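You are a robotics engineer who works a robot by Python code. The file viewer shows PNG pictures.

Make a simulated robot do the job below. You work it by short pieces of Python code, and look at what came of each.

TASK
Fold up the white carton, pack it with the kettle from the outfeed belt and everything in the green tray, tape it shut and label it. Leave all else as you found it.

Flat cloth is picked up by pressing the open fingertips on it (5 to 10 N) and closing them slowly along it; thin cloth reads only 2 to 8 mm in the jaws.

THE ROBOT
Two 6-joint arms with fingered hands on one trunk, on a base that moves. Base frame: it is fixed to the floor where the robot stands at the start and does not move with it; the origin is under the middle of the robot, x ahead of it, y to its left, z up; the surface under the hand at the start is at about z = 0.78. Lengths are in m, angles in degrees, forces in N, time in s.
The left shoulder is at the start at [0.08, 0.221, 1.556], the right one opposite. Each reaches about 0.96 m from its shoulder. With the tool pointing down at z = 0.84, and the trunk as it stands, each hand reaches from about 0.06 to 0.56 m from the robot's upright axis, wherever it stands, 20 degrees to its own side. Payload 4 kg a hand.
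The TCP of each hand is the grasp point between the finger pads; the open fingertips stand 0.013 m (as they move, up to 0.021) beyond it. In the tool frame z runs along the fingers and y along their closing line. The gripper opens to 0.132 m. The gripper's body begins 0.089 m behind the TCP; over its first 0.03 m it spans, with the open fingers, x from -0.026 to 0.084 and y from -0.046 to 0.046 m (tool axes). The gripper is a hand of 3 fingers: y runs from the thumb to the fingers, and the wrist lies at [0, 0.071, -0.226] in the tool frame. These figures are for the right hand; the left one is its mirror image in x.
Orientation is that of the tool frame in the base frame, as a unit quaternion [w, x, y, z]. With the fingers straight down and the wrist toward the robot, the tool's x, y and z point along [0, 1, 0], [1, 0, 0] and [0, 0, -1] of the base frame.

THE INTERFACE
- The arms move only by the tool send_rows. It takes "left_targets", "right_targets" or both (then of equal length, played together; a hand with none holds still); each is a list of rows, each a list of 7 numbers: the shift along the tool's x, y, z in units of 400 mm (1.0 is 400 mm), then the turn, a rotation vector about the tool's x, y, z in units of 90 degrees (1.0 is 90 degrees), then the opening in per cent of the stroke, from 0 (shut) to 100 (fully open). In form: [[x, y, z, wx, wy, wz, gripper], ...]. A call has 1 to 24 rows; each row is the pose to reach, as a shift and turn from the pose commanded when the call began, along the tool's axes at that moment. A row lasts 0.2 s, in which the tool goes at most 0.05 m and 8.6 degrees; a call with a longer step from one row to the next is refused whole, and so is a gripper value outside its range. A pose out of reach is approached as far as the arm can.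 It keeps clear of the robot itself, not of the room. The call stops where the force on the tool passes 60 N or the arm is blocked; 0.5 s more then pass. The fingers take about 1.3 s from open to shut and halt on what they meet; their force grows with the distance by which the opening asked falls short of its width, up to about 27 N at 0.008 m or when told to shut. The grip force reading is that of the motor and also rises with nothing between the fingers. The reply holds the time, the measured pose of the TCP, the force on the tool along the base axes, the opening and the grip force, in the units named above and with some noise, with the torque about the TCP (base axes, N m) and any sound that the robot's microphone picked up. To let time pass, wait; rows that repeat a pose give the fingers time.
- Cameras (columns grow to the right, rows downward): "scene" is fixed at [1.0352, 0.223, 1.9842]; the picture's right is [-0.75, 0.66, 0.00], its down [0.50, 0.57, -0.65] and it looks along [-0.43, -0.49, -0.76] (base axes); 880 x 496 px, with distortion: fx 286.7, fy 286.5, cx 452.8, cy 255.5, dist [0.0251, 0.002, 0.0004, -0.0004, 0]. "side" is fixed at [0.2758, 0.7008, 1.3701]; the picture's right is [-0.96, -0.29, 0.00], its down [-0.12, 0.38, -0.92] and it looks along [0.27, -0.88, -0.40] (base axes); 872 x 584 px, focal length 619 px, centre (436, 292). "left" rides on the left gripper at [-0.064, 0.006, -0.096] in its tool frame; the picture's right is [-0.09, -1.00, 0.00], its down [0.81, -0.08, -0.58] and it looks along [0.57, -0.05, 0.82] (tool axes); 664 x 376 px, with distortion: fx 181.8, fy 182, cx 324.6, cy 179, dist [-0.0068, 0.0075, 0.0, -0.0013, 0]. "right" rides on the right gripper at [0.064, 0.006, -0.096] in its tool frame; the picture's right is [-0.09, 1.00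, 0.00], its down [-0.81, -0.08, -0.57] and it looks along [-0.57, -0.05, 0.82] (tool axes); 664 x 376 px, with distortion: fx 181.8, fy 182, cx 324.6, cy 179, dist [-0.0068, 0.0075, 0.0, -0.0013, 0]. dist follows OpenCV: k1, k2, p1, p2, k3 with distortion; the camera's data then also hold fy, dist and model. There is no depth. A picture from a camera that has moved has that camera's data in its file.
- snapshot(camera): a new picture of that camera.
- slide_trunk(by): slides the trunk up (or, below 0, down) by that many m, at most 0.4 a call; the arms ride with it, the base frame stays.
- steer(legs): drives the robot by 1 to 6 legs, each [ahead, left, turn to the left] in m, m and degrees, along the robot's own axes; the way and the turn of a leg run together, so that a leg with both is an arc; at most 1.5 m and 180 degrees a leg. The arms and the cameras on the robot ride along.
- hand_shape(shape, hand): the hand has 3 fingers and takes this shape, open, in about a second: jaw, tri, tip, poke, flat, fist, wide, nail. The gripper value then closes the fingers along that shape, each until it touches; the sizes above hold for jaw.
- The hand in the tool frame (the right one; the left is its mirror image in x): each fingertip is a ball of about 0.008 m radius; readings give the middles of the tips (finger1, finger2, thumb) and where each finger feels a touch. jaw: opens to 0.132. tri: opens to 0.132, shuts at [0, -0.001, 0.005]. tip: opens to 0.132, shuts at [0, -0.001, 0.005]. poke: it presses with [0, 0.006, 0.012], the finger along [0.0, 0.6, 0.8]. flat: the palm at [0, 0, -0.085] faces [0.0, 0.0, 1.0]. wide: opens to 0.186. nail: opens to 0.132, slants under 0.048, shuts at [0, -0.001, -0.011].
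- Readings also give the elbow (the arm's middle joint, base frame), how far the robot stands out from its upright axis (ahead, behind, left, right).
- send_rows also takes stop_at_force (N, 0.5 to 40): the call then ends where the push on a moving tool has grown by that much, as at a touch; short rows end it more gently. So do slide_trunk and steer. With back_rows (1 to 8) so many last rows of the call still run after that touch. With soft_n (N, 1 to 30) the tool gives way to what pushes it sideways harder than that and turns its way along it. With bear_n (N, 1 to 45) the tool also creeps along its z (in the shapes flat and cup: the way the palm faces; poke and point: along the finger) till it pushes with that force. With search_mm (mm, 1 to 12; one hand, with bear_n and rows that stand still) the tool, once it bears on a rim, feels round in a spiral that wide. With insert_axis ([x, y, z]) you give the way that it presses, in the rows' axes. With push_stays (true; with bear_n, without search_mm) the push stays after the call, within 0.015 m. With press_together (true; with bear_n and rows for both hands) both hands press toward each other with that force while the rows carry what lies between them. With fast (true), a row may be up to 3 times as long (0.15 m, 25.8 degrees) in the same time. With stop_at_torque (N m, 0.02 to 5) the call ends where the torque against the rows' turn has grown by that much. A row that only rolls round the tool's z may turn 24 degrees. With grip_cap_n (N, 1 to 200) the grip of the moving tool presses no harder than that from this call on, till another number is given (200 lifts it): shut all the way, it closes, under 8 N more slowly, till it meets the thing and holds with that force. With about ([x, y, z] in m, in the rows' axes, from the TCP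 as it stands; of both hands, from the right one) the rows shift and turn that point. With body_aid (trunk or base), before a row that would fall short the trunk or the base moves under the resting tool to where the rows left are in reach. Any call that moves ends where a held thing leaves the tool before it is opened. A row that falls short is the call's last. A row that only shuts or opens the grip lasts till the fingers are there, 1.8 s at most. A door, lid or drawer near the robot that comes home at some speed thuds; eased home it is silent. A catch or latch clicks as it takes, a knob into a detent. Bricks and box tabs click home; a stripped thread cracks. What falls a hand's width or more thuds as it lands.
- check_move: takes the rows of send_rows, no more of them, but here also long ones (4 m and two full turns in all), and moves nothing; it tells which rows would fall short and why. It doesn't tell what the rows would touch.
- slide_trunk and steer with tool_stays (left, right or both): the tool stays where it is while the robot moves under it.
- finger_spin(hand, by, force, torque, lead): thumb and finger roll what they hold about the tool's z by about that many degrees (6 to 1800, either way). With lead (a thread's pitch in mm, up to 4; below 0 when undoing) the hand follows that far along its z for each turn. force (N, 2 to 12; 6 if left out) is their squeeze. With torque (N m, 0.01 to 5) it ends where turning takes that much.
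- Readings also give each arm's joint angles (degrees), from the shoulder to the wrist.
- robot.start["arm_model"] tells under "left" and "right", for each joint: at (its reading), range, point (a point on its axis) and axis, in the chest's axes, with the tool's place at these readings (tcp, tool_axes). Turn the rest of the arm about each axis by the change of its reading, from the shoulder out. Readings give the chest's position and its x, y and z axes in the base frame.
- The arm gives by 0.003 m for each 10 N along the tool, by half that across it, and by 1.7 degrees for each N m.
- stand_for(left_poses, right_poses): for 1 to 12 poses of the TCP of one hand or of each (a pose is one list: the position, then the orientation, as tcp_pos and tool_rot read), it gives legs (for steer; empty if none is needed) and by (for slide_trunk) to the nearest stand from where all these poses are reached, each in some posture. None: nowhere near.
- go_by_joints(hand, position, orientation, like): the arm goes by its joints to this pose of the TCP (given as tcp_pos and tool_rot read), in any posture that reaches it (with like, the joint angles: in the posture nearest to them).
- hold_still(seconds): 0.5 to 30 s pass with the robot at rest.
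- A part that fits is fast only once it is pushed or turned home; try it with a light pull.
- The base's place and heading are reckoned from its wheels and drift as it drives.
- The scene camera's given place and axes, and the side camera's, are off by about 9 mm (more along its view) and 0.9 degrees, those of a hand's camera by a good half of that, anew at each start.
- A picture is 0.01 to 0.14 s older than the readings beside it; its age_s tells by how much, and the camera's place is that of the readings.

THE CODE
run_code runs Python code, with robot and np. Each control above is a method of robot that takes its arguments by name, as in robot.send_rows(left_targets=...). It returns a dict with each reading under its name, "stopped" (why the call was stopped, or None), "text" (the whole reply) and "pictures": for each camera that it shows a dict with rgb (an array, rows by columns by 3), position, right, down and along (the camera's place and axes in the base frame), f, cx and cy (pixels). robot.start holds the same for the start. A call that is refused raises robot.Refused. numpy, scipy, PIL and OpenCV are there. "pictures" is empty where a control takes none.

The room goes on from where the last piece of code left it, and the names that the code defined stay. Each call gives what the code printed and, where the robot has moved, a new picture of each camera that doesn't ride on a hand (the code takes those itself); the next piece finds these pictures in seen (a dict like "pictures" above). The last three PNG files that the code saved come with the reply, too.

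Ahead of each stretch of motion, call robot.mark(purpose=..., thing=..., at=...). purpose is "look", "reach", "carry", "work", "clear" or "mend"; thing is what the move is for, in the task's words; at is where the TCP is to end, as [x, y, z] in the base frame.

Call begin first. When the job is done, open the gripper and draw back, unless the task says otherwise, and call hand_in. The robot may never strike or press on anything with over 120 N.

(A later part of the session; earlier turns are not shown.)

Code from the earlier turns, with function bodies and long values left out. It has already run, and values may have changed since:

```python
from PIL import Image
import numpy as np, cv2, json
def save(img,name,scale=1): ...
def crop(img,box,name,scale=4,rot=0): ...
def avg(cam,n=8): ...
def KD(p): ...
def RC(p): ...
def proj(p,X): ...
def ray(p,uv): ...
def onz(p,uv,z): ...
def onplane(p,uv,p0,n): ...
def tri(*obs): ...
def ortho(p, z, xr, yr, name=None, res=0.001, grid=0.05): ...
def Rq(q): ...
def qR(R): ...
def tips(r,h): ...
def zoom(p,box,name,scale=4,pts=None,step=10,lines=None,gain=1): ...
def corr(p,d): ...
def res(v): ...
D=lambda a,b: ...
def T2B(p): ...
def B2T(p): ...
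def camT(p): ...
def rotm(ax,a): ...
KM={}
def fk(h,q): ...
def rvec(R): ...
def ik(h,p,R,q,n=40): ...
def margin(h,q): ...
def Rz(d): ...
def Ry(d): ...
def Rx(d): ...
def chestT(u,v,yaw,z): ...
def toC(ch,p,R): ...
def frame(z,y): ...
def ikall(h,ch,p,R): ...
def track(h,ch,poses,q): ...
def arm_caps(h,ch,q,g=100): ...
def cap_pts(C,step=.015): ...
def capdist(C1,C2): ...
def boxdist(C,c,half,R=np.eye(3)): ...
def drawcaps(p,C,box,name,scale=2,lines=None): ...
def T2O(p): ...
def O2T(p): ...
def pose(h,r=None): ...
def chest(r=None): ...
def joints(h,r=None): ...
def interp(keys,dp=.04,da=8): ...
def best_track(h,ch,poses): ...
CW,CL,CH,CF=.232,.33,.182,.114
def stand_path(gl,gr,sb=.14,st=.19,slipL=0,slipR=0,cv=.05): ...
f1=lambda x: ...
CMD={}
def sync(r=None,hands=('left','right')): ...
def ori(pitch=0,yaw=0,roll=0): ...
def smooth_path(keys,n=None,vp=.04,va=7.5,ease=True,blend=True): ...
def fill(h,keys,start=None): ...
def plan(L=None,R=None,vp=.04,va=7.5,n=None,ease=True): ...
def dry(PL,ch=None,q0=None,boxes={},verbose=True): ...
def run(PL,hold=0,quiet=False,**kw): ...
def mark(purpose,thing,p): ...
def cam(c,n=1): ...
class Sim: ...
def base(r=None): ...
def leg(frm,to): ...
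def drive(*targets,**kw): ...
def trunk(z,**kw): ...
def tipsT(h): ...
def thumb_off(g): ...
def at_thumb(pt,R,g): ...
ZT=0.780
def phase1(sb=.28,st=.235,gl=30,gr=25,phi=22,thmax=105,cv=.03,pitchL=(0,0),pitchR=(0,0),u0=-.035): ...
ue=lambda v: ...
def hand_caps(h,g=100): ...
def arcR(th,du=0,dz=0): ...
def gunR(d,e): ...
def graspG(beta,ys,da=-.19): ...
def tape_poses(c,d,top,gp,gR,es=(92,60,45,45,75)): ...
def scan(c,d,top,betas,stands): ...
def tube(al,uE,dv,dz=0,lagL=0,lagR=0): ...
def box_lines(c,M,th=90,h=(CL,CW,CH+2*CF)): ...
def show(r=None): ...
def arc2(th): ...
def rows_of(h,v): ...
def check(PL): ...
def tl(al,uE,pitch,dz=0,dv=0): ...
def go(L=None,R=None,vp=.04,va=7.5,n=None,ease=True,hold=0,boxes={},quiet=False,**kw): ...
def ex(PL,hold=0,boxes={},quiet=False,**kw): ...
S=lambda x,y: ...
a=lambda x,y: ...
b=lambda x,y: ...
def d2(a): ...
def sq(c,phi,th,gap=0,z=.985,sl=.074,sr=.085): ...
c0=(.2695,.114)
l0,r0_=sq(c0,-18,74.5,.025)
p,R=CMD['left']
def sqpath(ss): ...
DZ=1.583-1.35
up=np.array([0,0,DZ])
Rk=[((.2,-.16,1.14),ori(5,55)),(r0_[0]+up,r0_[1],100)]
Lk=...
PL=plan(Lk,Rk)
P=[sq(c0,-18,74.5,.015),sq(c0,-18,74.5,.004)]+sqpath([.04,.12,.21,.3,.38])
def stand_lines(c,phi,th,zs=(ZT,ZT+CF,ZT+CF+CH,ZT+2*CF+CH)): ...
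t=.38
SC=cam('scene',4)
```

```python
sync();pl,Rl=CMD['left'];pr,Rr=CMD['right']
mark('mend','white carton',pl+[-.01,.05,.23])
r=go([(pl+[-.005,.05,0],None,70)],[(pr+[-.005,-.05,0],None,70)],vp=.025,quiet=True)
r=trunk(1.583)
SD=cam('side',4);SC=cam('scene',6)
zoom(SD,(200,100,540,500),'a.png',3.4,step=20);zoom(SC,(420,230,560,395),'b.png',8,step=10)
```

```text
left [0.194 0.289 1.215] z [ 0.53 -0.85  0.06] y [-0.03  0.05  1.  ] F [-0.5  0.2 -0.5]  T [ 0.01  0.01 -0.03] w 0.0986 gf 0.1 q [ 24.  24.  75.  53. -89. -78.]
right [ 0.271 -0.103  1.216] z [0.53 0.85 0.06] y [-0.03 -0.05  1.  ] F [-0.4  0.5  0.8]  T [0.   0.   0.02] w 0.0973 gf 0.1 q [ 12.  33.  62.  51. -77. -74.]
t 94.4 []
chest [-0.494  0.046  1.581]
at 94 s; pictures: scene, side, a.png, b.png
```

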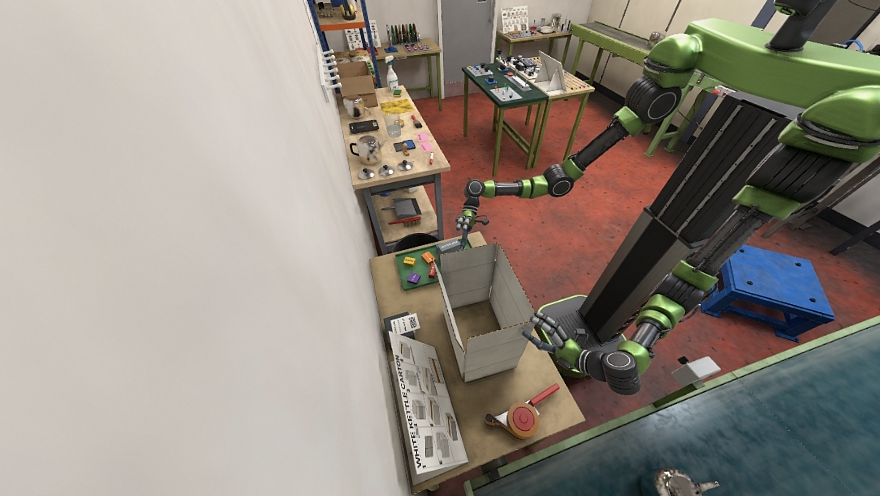

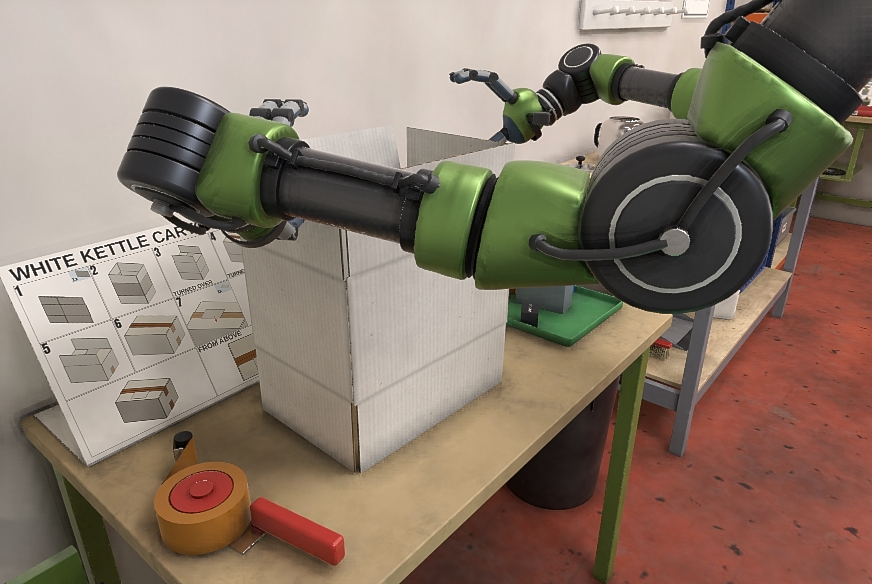

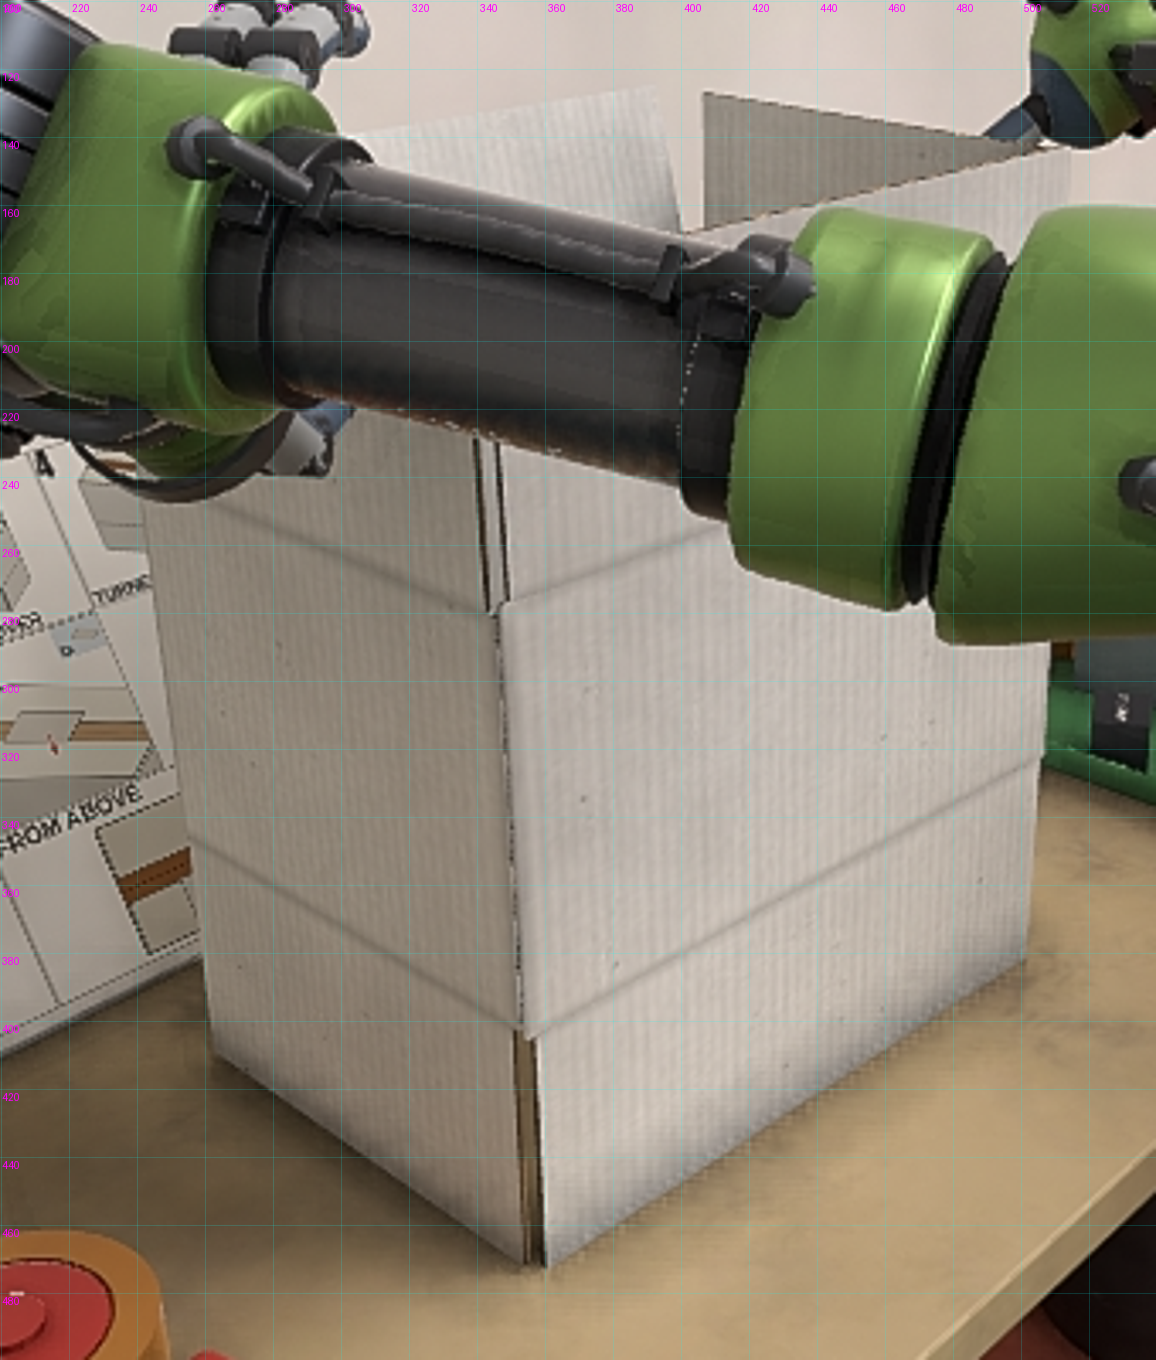

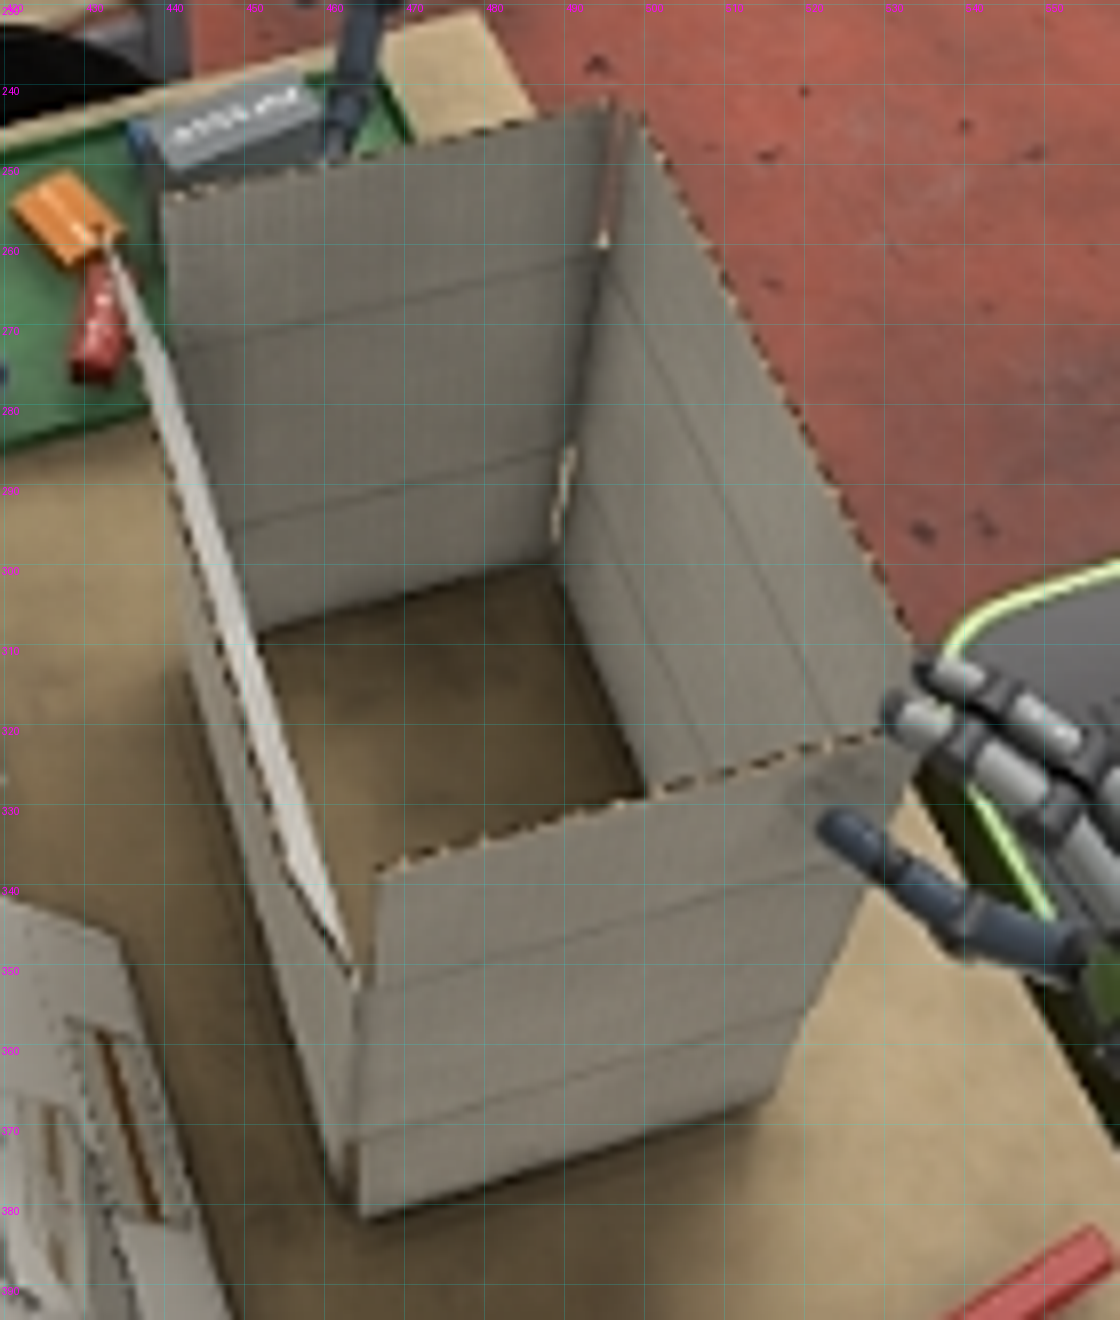

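```python
_run=run
def run(PL,hold=0,quiet=False,allow=False,**kw):
    r=_run(PL,hold,quiet,**kw)
    if r['stopped'] or 'out of reach' in r['text']:
        if quiet: show(r)
        if not(allow or 'stop_at_force' in kw): raise RuntimeError('stopped: %s'%r['stopped'])
    return r
a=lambda x,y:(200+x/3.4-.5,100+y/3.4-.5);b=lambda x,y:(420+x/8-.5,230+y/8-.5)
FL=tri((SD,a(213,1052)),(SC,b(362,1218)))[0];NL=onz(SD,a(534,1266),ZT);NR=onz(SD,a(1027,960),ZT)
mRf=tri((SD,a(705,93)),(SC,b(163,200)))[0];mRn=onz(SC,b(610,104),1.19);mLf=onz(SC,b(377,872),1.19);mLn=onz(SC,b(885,735),1.19)
ang=lambda v:round(float(np.degrees(np.arctan2(v[1],v[0]))),1)
print(FL,NL,NR,mRf,mRn,mLf,mLn);print('short',ang(FL-NL),ang(mRf-mRn),ang(mLf-mLn),'long',ang(NL-NR),ang(mLf-mRf))
```

```text
[0.375 0.258 0.785] [0.156 0.262 0.78 ] [ 0.129 -0.06   0.78 ] [ 0.359 -0.08   1.187] [ 0.143 -0.067  1.19 ] [0.377 0.255 1.19 ] [0.176 0.265 1.19 ]
short -1.0 -3.3 -2.7 long 85.2 86.9
at 94 s; pictures: none, as the robot has not moved
```

```python
BC=np.array([.256,.0945,0]);BPHI=-2.7;ZTOP=ZT+CF+CH
def bx(x,y,z): return BC+Rz(BPHI)@np.array([x,y,0])+[0,0,z]
def minor(side,psi,zt,r=.085,du=.02,off=.010,pitch=None):
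    s=1 if side=='left' else -1;t=np.radians(psi)
    tip=bx(du,s*(CL/2-r*np.sin(t)+off*np.cos(t)),zt+r*np.cos(t)+off*np.sin(t))
    R=ori(np.interp(psi,[0,45,100],[18,38,60]) if pitch is None else pitch,-s*60+BPHI)
    return (tip-R[:,2]*.003,R,3)
def flapbox(zt,which):
    s=1 if which=='far' else -1
    return (bx(s*CW/2,0,zt+CF/2),np.array([.002,CL/2,CF/2]),Rz(BPHI))
s=Sim(chestT(-.375,.046,0,1.582));s.g={'left':3,'right':3}
for h in KM: s.q[h],e=ik(h,*toC(s.ch,*minor(h,0,ZTOP,off=.035)[:2]),joints(h));print(e)
ps=[0,15,30,45,60,75,90,101]
s.go('fold',[minor('left',p,ZTOP) for p in ps],[minor('right',p,ZTOP) for p in ps],boxes=dict(near=flapbox(ZTOP,'near'),far=flapbox(ZTOP,'far')))
def major(side,psi,zt,r=.09,dv=.02,off=.011,yaw=None,pitch=None):
    t=np.radians(psi);s=-1 if side=='left' else 1   # left hand: near flap, right hand: far flap
    tip=bx(s*(CW/2-r*np.sin(t)+off*np.cos(t)),-s*dv,zt+r*np.cos(t)+off*np.sin(t))
    if side=='left': R=ori(np.interp(psi,[0,45,90],[25,42,56]) if pitch is None else pitch,-50+BPHI)
    else: R=ori(np.interp(psi,[0,45,90],[50,52,58]) if pitch is None else pitch,80+BPHI)
    return (tip-R[:,2]*.003,R,3)
s.go('to',[minor('left',90,ZTOP,off=.15),major('left',0,ZTOP+.06,off=.03),major('left',0,ZTOP,off=.025)],[minor('right',90,ZTOP,off=.15),major('right',-14,ZTOP+.06,off=.03),major('right',-14,ZTOP,off=.025)])
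ps=[0,15,30,45,60,75,90]
s.go('fold',[major('left',p,ZTOP) for p in ps],[major('right',p,ZTOP) for p in ps])
```

```text
1.1239824796449582e-06
3.9114619482250035e-05
-- fold
left n 8 err 0.0000 margin [ 87.  89.  60. 132.   8.  95.] min|j6| 98 step 7 end [  -5.   29.   72.   -9. -107.  -60.]
right n 8 err 0.0000 margin [ 92.  80.  51. 135.   7. 111.] min|j6| 94 step 7 end [ -15.   30.   71.   -7. -108.  -44.]
  arms 0.108@7 {'table_l': (0.275, 7), 'table_r': (0.275, 7), 'near_l': (0.02, 5), 'near_r': (0.02, 5), 'far_l': (0.062, 7), 'far_r': (0.062, 7)}
-- to
left n 12 err 0.0687 margin [102.  58.  15. 143.   0. 109.] min|j6| 100 step 12 end [  -1.   -8.  125.   20. -100.  -45.]
right n 12 err 0.0694 margin [ 92.  50.   4. 157.   0. 107.] min|j6| 77 step 27 end [-12.  71.   6.   0. -77. -65.]
  arms 0.093@5 {'table_l': (0.292, 0), 'table_r': (0.291, 0)}
-- fold
left n 6 err 0.0000 margin [ 96.  61.  24. 145.   1. 127.] min|j6| 101 step 9 end [ -11.   20.   89.   -4. -113.  -43.]
right n 6 err 0.8518 margin [88. 47. 24.  0.  0.  0.] min|j6| 107 step 184 end [ -19.   37.   62. -164.  115. -172.]
  arms 0.010@5 {'table_l': (0.292, 5), 'table_r': (0.295, 5)}
at 94 s; pictures: none, as the robot has not moved
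```

```python
sync();sh=np.array([-.12,0,0])
kl=minor('left',0,ZTOP,off=.04);kr=minor('right',0,ZTOP,off=.04)
mark('reach','white carton',kl[0])
r=go([(CMD['left'][0]+[-.005,.02,-.01],None,50),(kl[0]+sh,kl[1],3)],[(CMD['right'][0]+[-.03,-.025,-.01],None,50),(kr[0]+sh,kr[1],3)],quiet=True,boxes={})
b0=base();r=drive((b0[0]+.12,b0[1],0))
SD=cam('side',3);SC=cam('scene',4);TPn=np.vstack([tipsT('left'),tipsT('right')])
zoom(SC,(400,200,600,410),'b.png',5,TPn,step=0,lines=stand_lines(BC,BPHI,89))
HL=cam('left',2);HR=cam('right',2)
im=Image.new('RGB',(1328,1504));im.paste(zoom(HL,(0,0,664,376),None,2,step=0,lines=stand_lines(BC,BPHI,89)),(0,0));im.paste(zoom(HR,(0,0,664,376),None,2,step=0,lines=stand_lines(BC,BPHI,89)),(0,752));im.save('c.png')
```

```text
legs [[ 0.12 -0.   -0.06]] base [-0.381  0.045  0.06 ]
left [0.283 0.299 1.164] z [ 0.44 -0.85 -0.31] y [ 0.14 -0.27  0.95] F [ 0.  -0.1  1.1]  T [-0.02  0.02  0.  ] w 0.0039 gf 0.0 q [ 23.  25.  79.  32. -99. -79.]
right [ 0.262 -0.115  1.165] z [ 0.52  0.8  -0.31] y [0.16 0.26 0.95] F [ 0.  -0.1  0.8]  T [-0.01 -0.    0.  ] w 0.0032 gf 0.1 q [ 13.  14.  94.  30. -95. -64.]
t 99.3 []
at 99 s; pictures: scene, side, b.png, c.png
```

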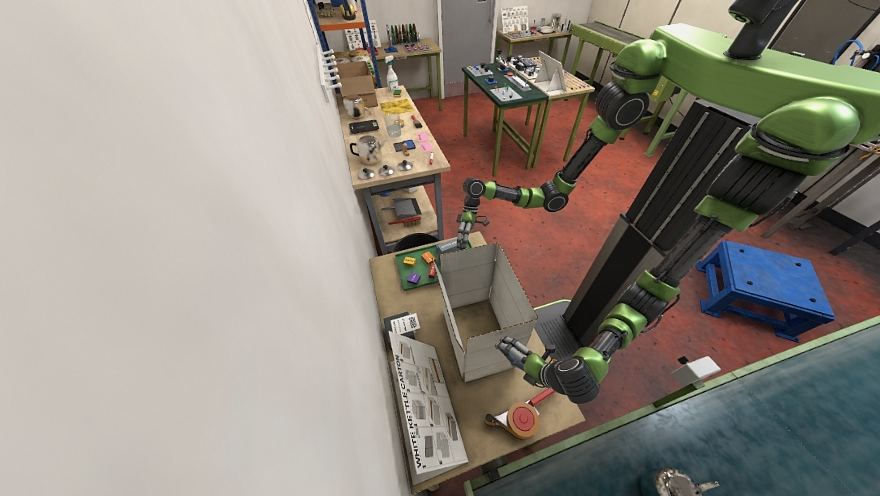

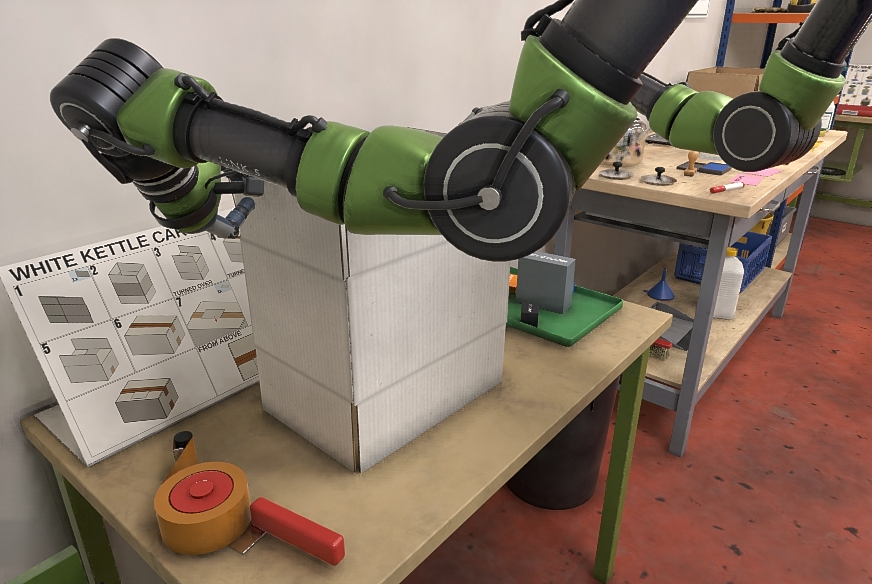

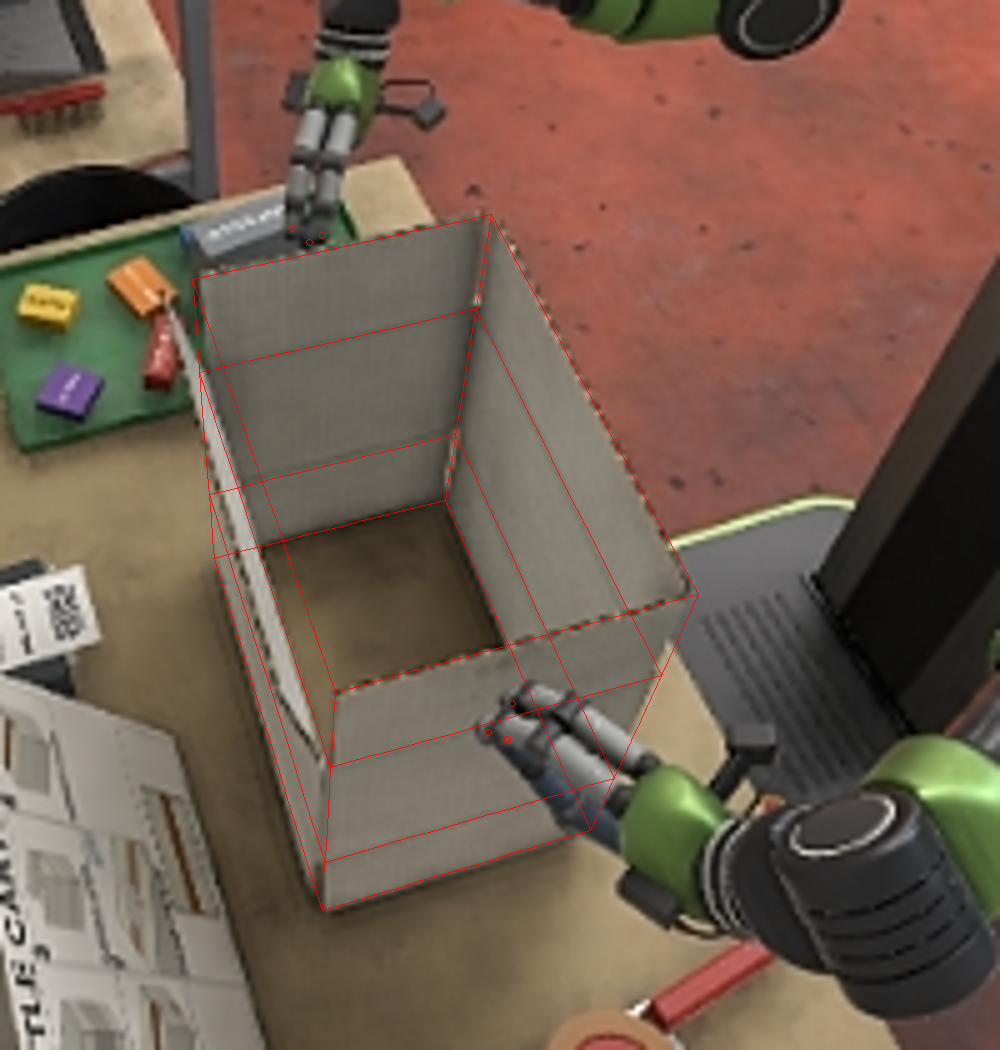

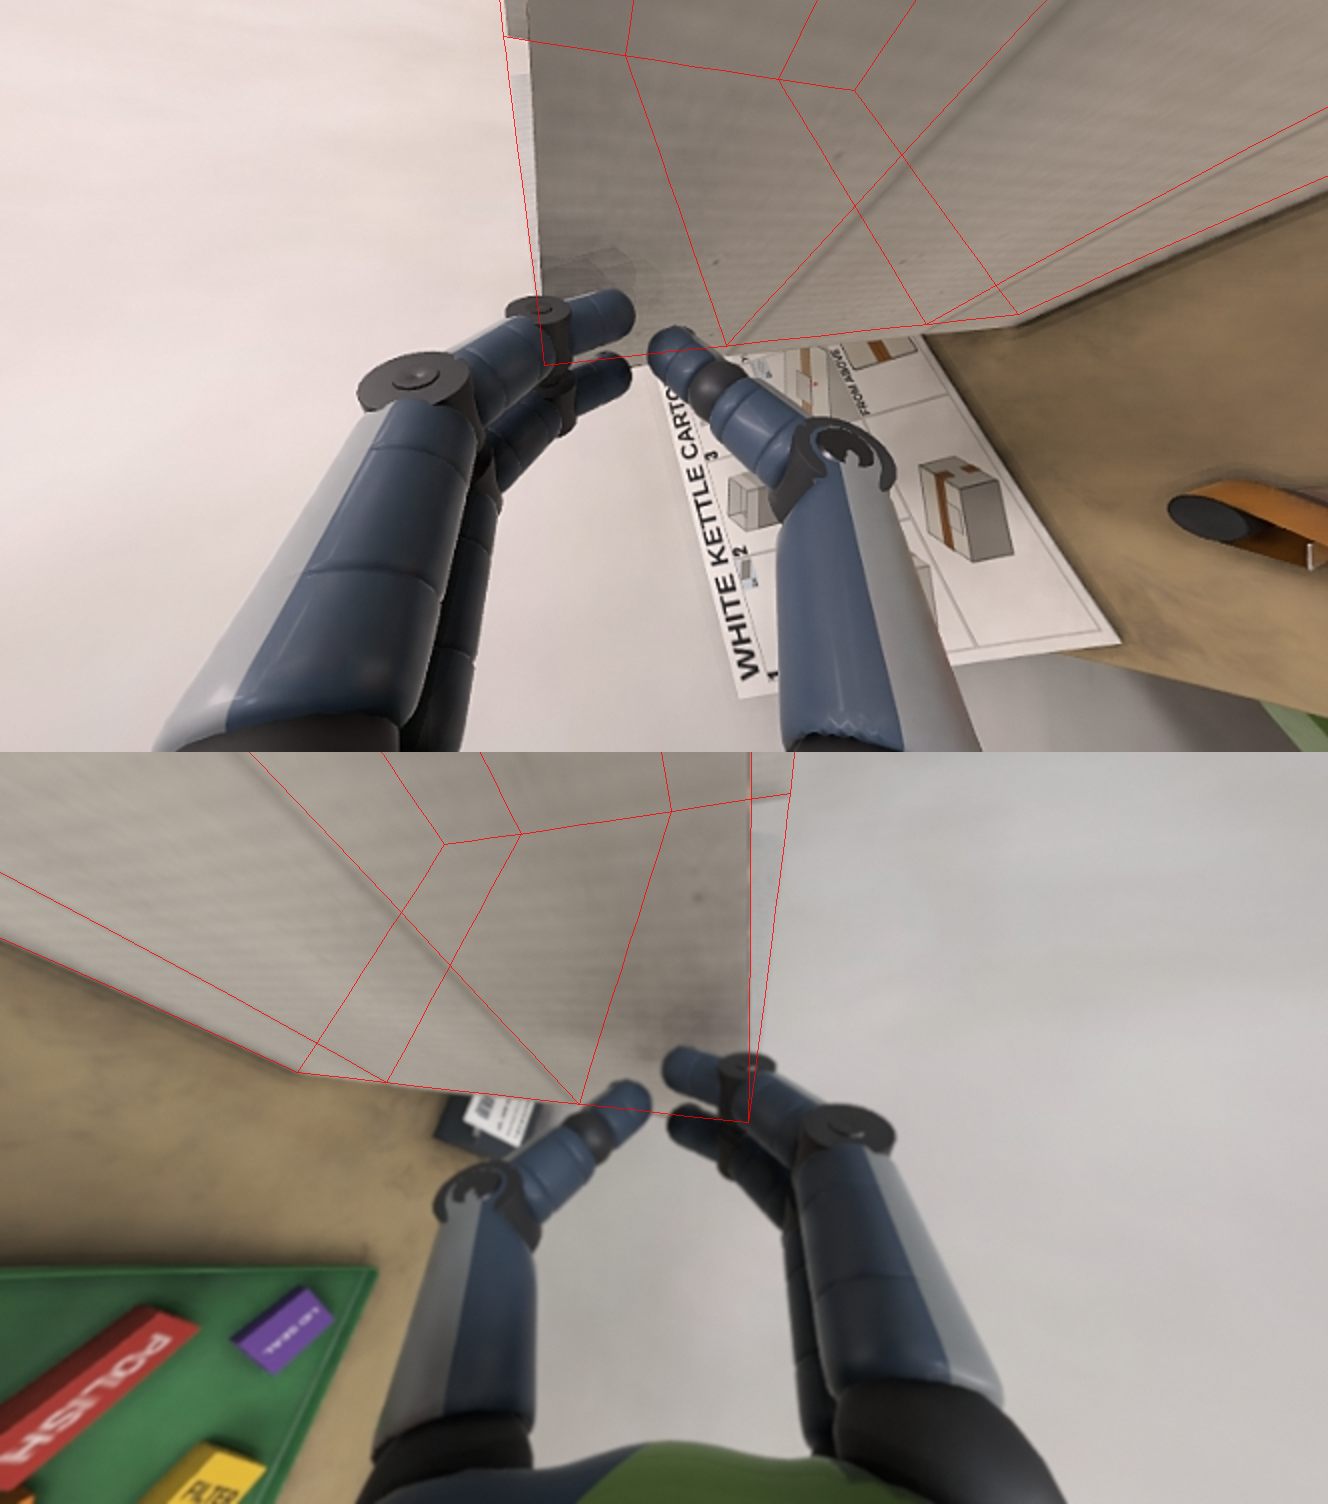

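```python
mark('work','white carton',minor('left',100,ZTOP)[0])
ks=lambda h:[minor(h,0,ZTOP,off=.022),minor(h,0,ZTOP,off=.012)]+[minor(h,p,ZTOP) for p in (6,12,18,25)]
r=ex({h:ks(h) for h in KM},stop_at_force=9)
```

```text
left n 6 err 0.0001 margin [ 86.  89.  60. 132.  12.  95.] min|j6| 98 step 3 end [  12.   23.   86.   21. -103.  -69.]
right n 6 err 0.0001 margin [ 97.  81.  51. 135.  15. 110.] min|j6| 94 step 3 end [   1.   18.   94.   18. -100.  -53.]
  arms 0.235@5 {'table_l': (0.342, 0), 'table_r': (0.342, 0)}
left [0.282 0.237 1.158] z [ 0.4  -0.77 -0.49] y [ 0.22 -0.43  0.87] F [0.4 4.1 0.3]  T [-0.02  0.01 -0.03] w 0.0038 gf 0.0 q [  13.   23.   87.   21. -103.  -69.]
right [ 0.269 -0.049  1.159] z [ 0.47  0.74 -0.49] y [0.26 0.41 0.87] F [-0.5 -4.1  0.7]  T [0.03 0.03 0.04] w 0.0032 gf 0.1 q [   1.   17.   96.   18. -101.  -53.]
t 102.6 ['left_touch: [[-0.0162, 0.0066, 0.0138], -, -]', 'right_touch: [[0.0157, 0.0089, 0.0144], -, -]']
at 103 s; pictures: scene, side
```

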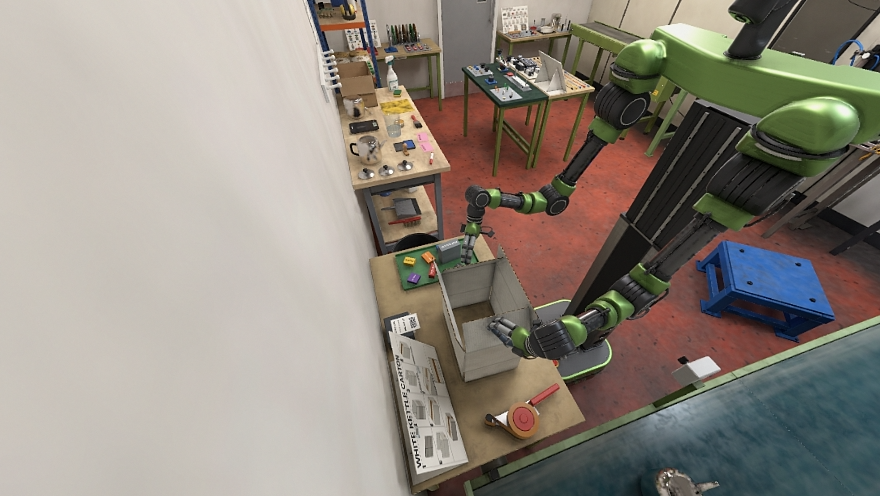

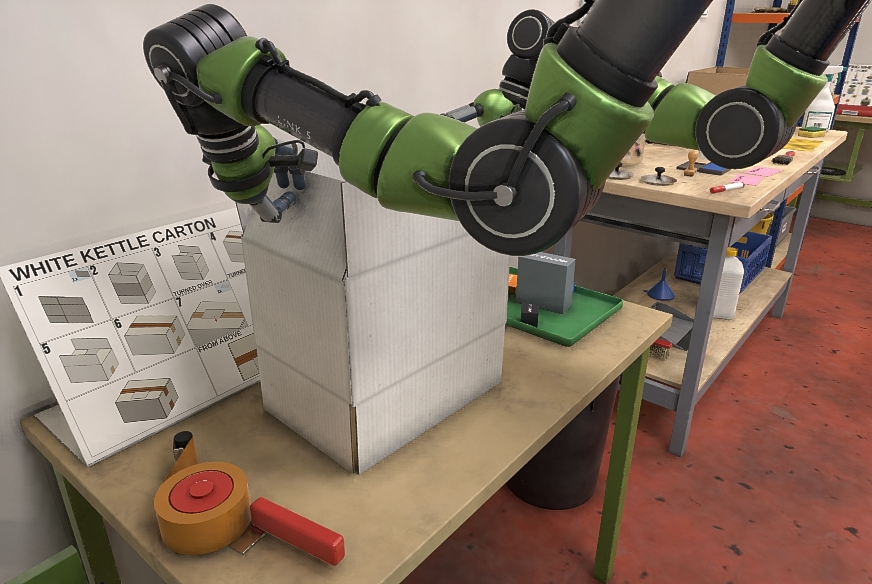

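```python
r=ex({h:[minor(h,p,ZTOP) for p in (30,39,49,59,69,78,84)] for h in KM},hold=2,boxes=dict(near=flapbox(ZTOP,'near')))
SC=cam('scene',4);zoom(SC,(400,200,600,410),'b.png',5,step=0)
```

```text
left n 7 err 0.0002 margin [ 96.  89.  59. 146.   8. 104.] min|j6| 104 step 4 end [  -2.   27.   79.   -3. -107.  -61.]
right n 7 err 0.0000 margin [ 94.  84.  52. 148.   7. 120.] min|j6| 102 step 4 end [ -13.   27.   79.   -3. -108.  -45.]
  arms 0.117@6 {'table_l': (0.3, 6), 'table_r': (0.3, 6), 'near_l': (0.02, 5), 'near_r': (0.02, 5)}
left [0.28  0.178 1.099] z [ 0.27 -0.53 -0.8 ] y [ 0.37 -0.72  0.6 ] F [-0.1  1.6  3. ] Fm [0.56 1.77 3.23] T [ 0.03  0.   -0.01] w 0.0031 gf 0.0 q [  -2.   26.   80.   -3. -108.  -61.]
right [0.273 0.011 1.097] z [ 0.32  0.5  -0.81] y [0.44 0.68 0.59] F [ 1.  -1.4  2.4] Fm [ 0.91 -1.2   2.82] T [ 0.01  0.02 -0.02] w 0.0031 gf 0.0 q [ -13.   27.   80.   -3. -109.  -45.]
t 105.0 ['left_touch: [-, -, [-0.0047, -0.0122, 0.0152]]', 'right_touch: [-, -, [0.0048, -0.0117, 0.0153]]']
at 105 s; pictures: scene, side, b.png
```

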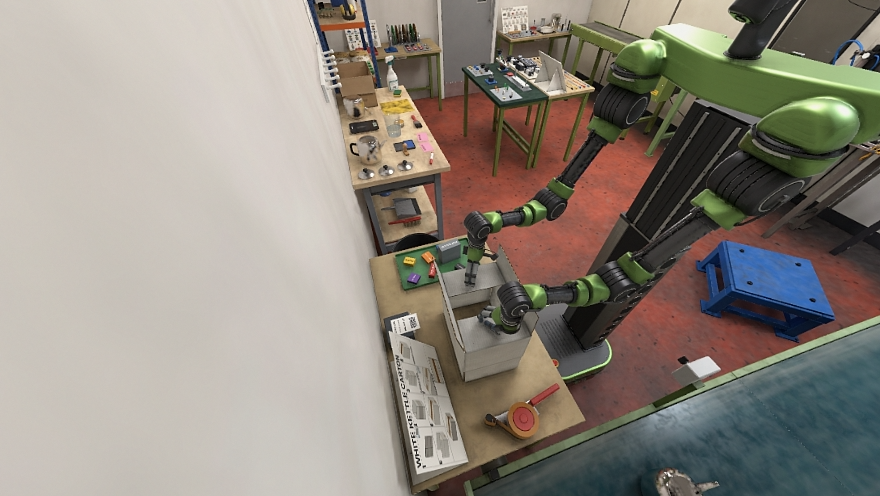

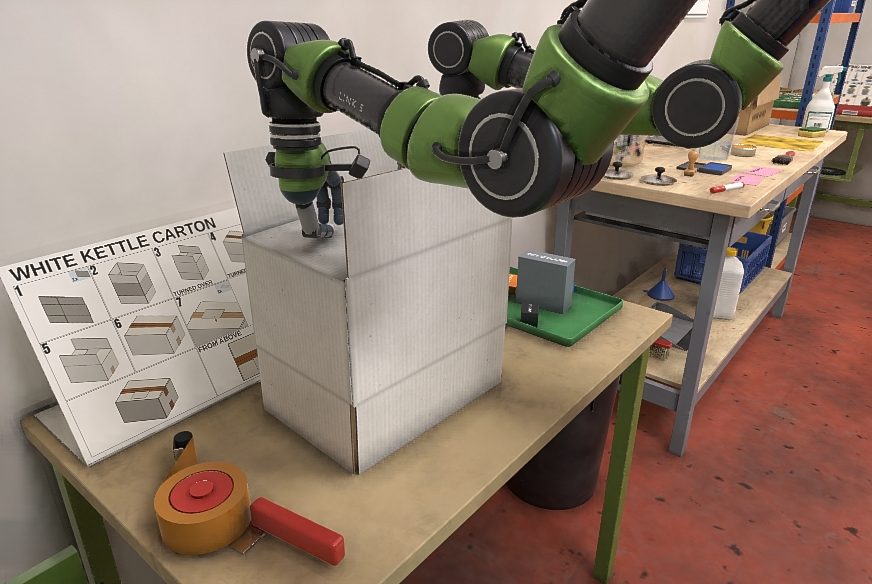

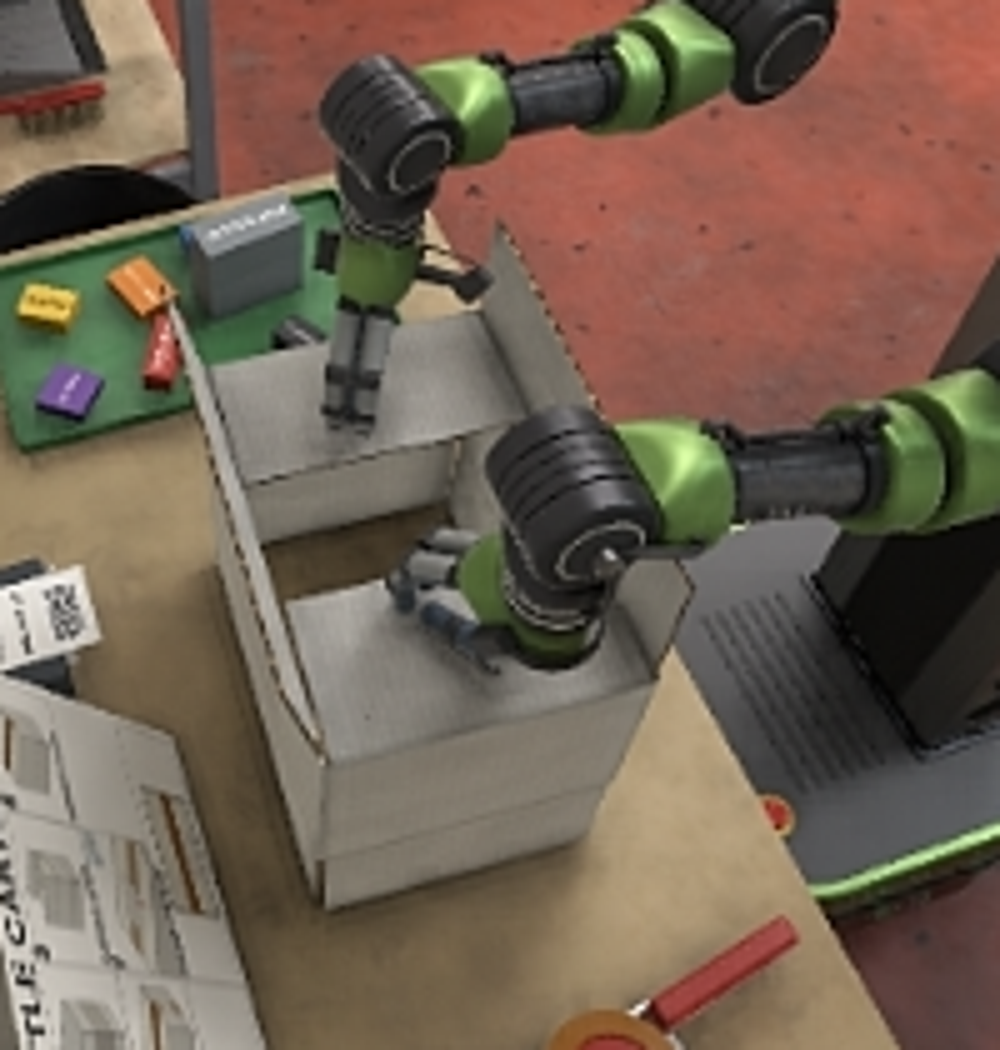

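```python
r=ex({h:[minor(h,p,ZTOP,pitch=55) for p in (87,90,93,96,98)] for h in KM},stop_at_force=7,hold=1)
SD=cam('side',3);zoom(SD,(200,100,540,400),'a.png',3.4,step=0,lines=stand_lines(BC,BPHI,89))
```

```text
left n 5 err 0.0000 margin [104.  93.  69. 159.   8. 111.] min|j6| 105 step 3 end [  -3.   27.   75.   -4. -105.  -61.]
right n 5 err 0.0000 margin [ 94.  93.  69. 160.   7. 127.] min|j6| 106 step 3 end [ -13.   27.   75.   -4. -106.  -45.]
  arms 0.113@3 {'table_l': (0.279, 4), 'table_r': (0.279, 4)}
left [0.282 0.174 1.077] z [ 0.27 -0.51 -0.82] y [ 0.37 -0.73  0.57] F [0.1 0.9 3.3]  T [0.09 0.   0.  ] w 0.004 gf 0.1 q [  -3.   27.   76.   -5. -105.  -61.]
right [0.272 0.012 1.077] z [ 0.31  0.48 -0.82] y [0.44 0.69 0.57] F [-0.1 -1.7  4. ]  T [-0.09 -0.    0.  ] w 0.0038 gf 0.0 q [ -14.   27.   76.   -4. -106.  -45.]
t 106.7 ['left_touch: [-, -, [0.0038, -0.0184, 0.0089]]', 'right_touch: [-, -, [-0.0038, -0.0185, 0.0087]]']
at 107 s; pictures: scene, side, a.png
```

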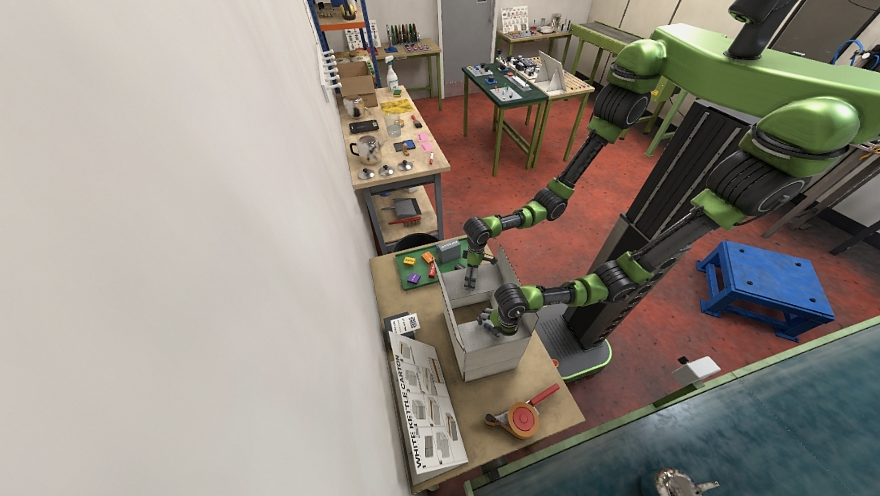

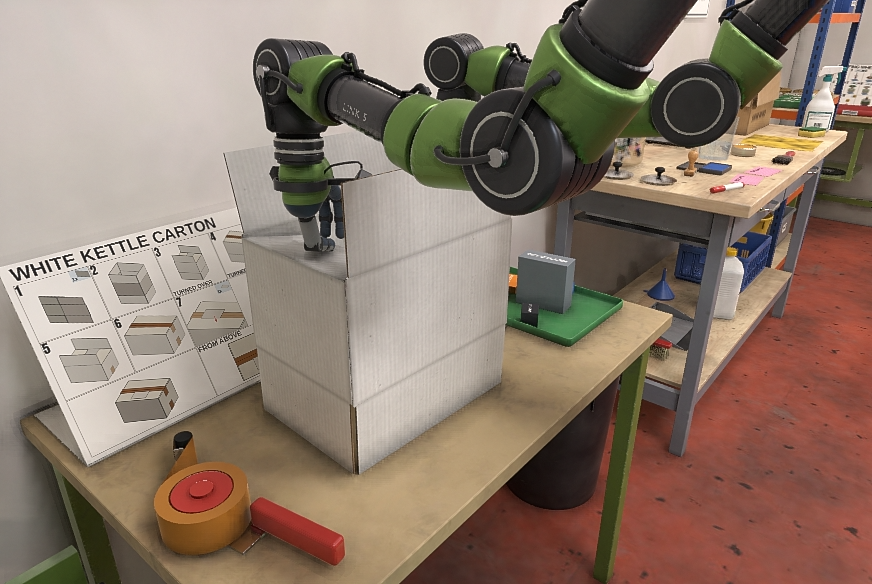

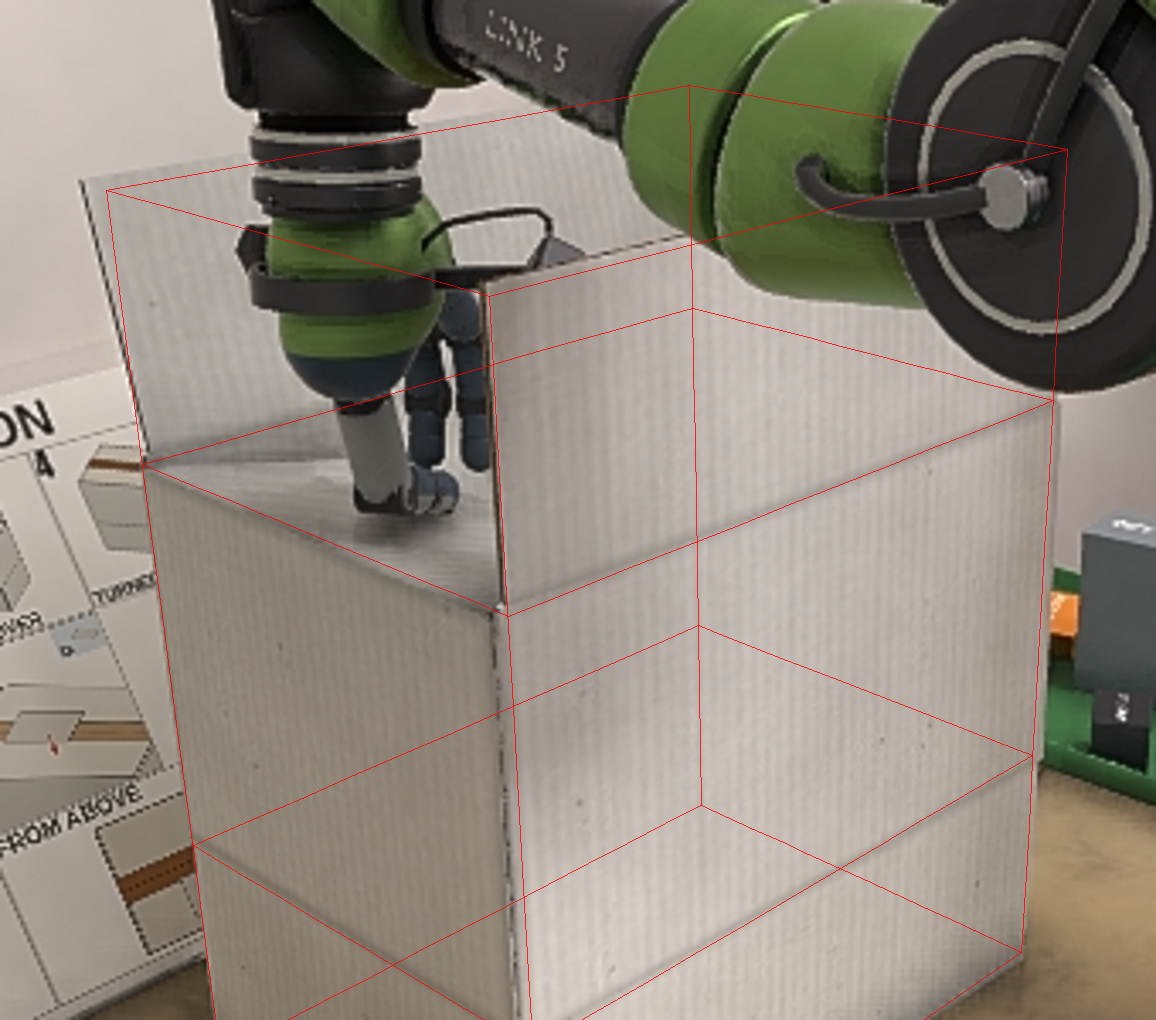

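```python
_hc=hand_caps
def hand_caps(h,g=100):
    C=_hc(h,g);w=0.0085+0.066*g/100;k=1-g/100
    for x,sg in [(.012,1),(-.012,1),(0,-1)]:
        c=np.array([x,sg*(w+(.003 if sg<0 else -.001)*k+.003*(1-k)),.010*k+.006*(1-k)]);C.append((c,c,.0055))
    return C
def handW(h,p,R,g):
    C=[(p+R@a,p+R@b,r) for a,b,r in hand_caps(h,g)];w=p+R@np.array([0,.071,-.226]);return C+[(w,w,.056)]
def flap(which,psi,zt):
    "hinge point, along-flap dir, outer normal, along-hinge dir, half length"
    o={'near':(-1,0),'far':(1,0),'left':(0,1),'right':(0,-1)}[which];o3=Rz(BPHI)@np.array([*o,0.]);t=np.radians(psi);Z=np.array([0,0,1.])
    H=bx(o[0]*CW/2,o[1]*CL/2,zt);d=-o3*np.sin(t)+Z*np.cos(t);n=o3*np.cos(t)+Z*np.sin(t)
    ax=Rz(BPHI)@np.array([0,1.,0] if o[0] else [1.,0,0]);return H,d,n,ax,(CL if o[0] else CW)/2-.003
def flapB(which,psi,zt):
    H,d,n,ax,hl=flap(which,psi,zt);return (H+d*CF/2,np.array([CF/2,.0015,hl]),np.array([d,n,ax]).T)
def place(h,which,psi,zt,R,g,r=.088,s=0,gap=0):
    H,d,n,ax,hl=flap(which,psi,zt);B=flapB(which,psi,zt);p0=H+d*r+ax*s;o=.12
    for i in range(40):
        e=boxdist(handW(h,p0+n*o,R,g),*B)
        if e<2e-4 or o<-.01: break
        o-=max(e,3e-4)
    return (p0+n*(o+gap),R,g),o
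ch=chest();res_=[]
for h,which,p0s in (('right','far',[-14,0,20,40,60,75,90]),('left','near',[0,0,20,40,60,75,90])):
    out=[]
    sg=1 if h=='right' else -1
    for yaw in ((0,20,40) if h=='right' else (-30,-50,-70)):
        for roll in ((60,90,-60,-90) if h=='right' else (0,-45,-90)):
            for pa,pb in (((50,50),(60,60)) if h=='right' else ((20,45),(25,55))):
                K=[place(h,which,p,ZTOP,ori(pa+(pb-pa)*max(p,0)/90,yaw,roll),3,s=-sg*.02) for p in p0s]
                m,Q=best_track(h,ch,[k[0][:2] for k in K]);out.append((f1(m),yaw,roll,pa,pb,[round(k[1],3) for k in K[::2]]))
    out.sort(reverse=True)
    for o in out[:12]: print(h,o)
```

```text
right (38.9, 0, 90, 60, 60, [0.056, 0.025, 0.023, 0.022])
right (-58.7, 20, 90, 60, 60, [0.059, 0.025, 0.021, 0.022])
right (-99.0, 40, 90, 60, 60, [0.067, 0.031, 0.018, 0.022])
right (-99.0, 40, 90, 50, 50, [0.092, 0.034, 0.019, 0.022])
right (-99.0, 40, 60, 60, 60, [0.079, 0.045, 0.022, 0.019])
right (-99.0, 40, 60, 50, 50, [0.087, 0.057, 0.022, 0.019])
right (-99.0, 40, -60, 60, 60, [0.12, 0.027, 0.022, 0.019])
right (-99.0, 40, -60, 50, 50, [0.12, 0.03, 0.022, 0.019])
right (-99.0, 40, -90, 60, 60, [0.117, 0.038, 0.025, 0.022])
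right (-99.0, 40, -90, 50, 50, [0.12, 0.043, 0.026, 0.022])
right (-99.0, 20, 90, 50, 50, [0.12, 0.03, 0.021, 0.022])
right (-99.0, 20, 60, 60, 60, [0.078, 0.042, 0.02, 0.019])
left (27.1, -30, -90, 20, 45, [0.023, 0.021, 0.023, 0.022])
left (20.5, -30, -90, 25, 55, [0.024, 0.022, 0.022, 0.022])
left (10.4, -30, -45, 20, 45, [0.022, 0.022, 0.02, 0.021])
left (8.8, -30, 0, 20, 45, [0.024, 0.022, 0.021, 0.024])
left (8.8, -50, 0, 20, 45, [0.024, 0.022, 0.021, 0.024])
left (8.6, -50, -90, 20, 45, [0.024, 0.021, 0.024, 0.022])
left (7.2, -70, 0, 20, 45, [0.024, 0.021, 0.021, 0.024])
left (4.9, -50, -90, 25, 55, [0.024, 0.021, 0.023, 0.022])
left (1.8, -30, -45, 25, 55, [0.021, 0.022, 0.02, 0.021])
left (1.8, -70, 0, 25, 55, [0.025, 0.022, 0.021, 0.023])
left (0.7, -50, 0, 25, 55, [0.025, 0.023, 0.02, 0.023])
left (0.4, -50, -45, 20, 45, [0.025, 0.025, 0.021, 0.021])
at 107 s; pictures: none, as the robot has not moved
```

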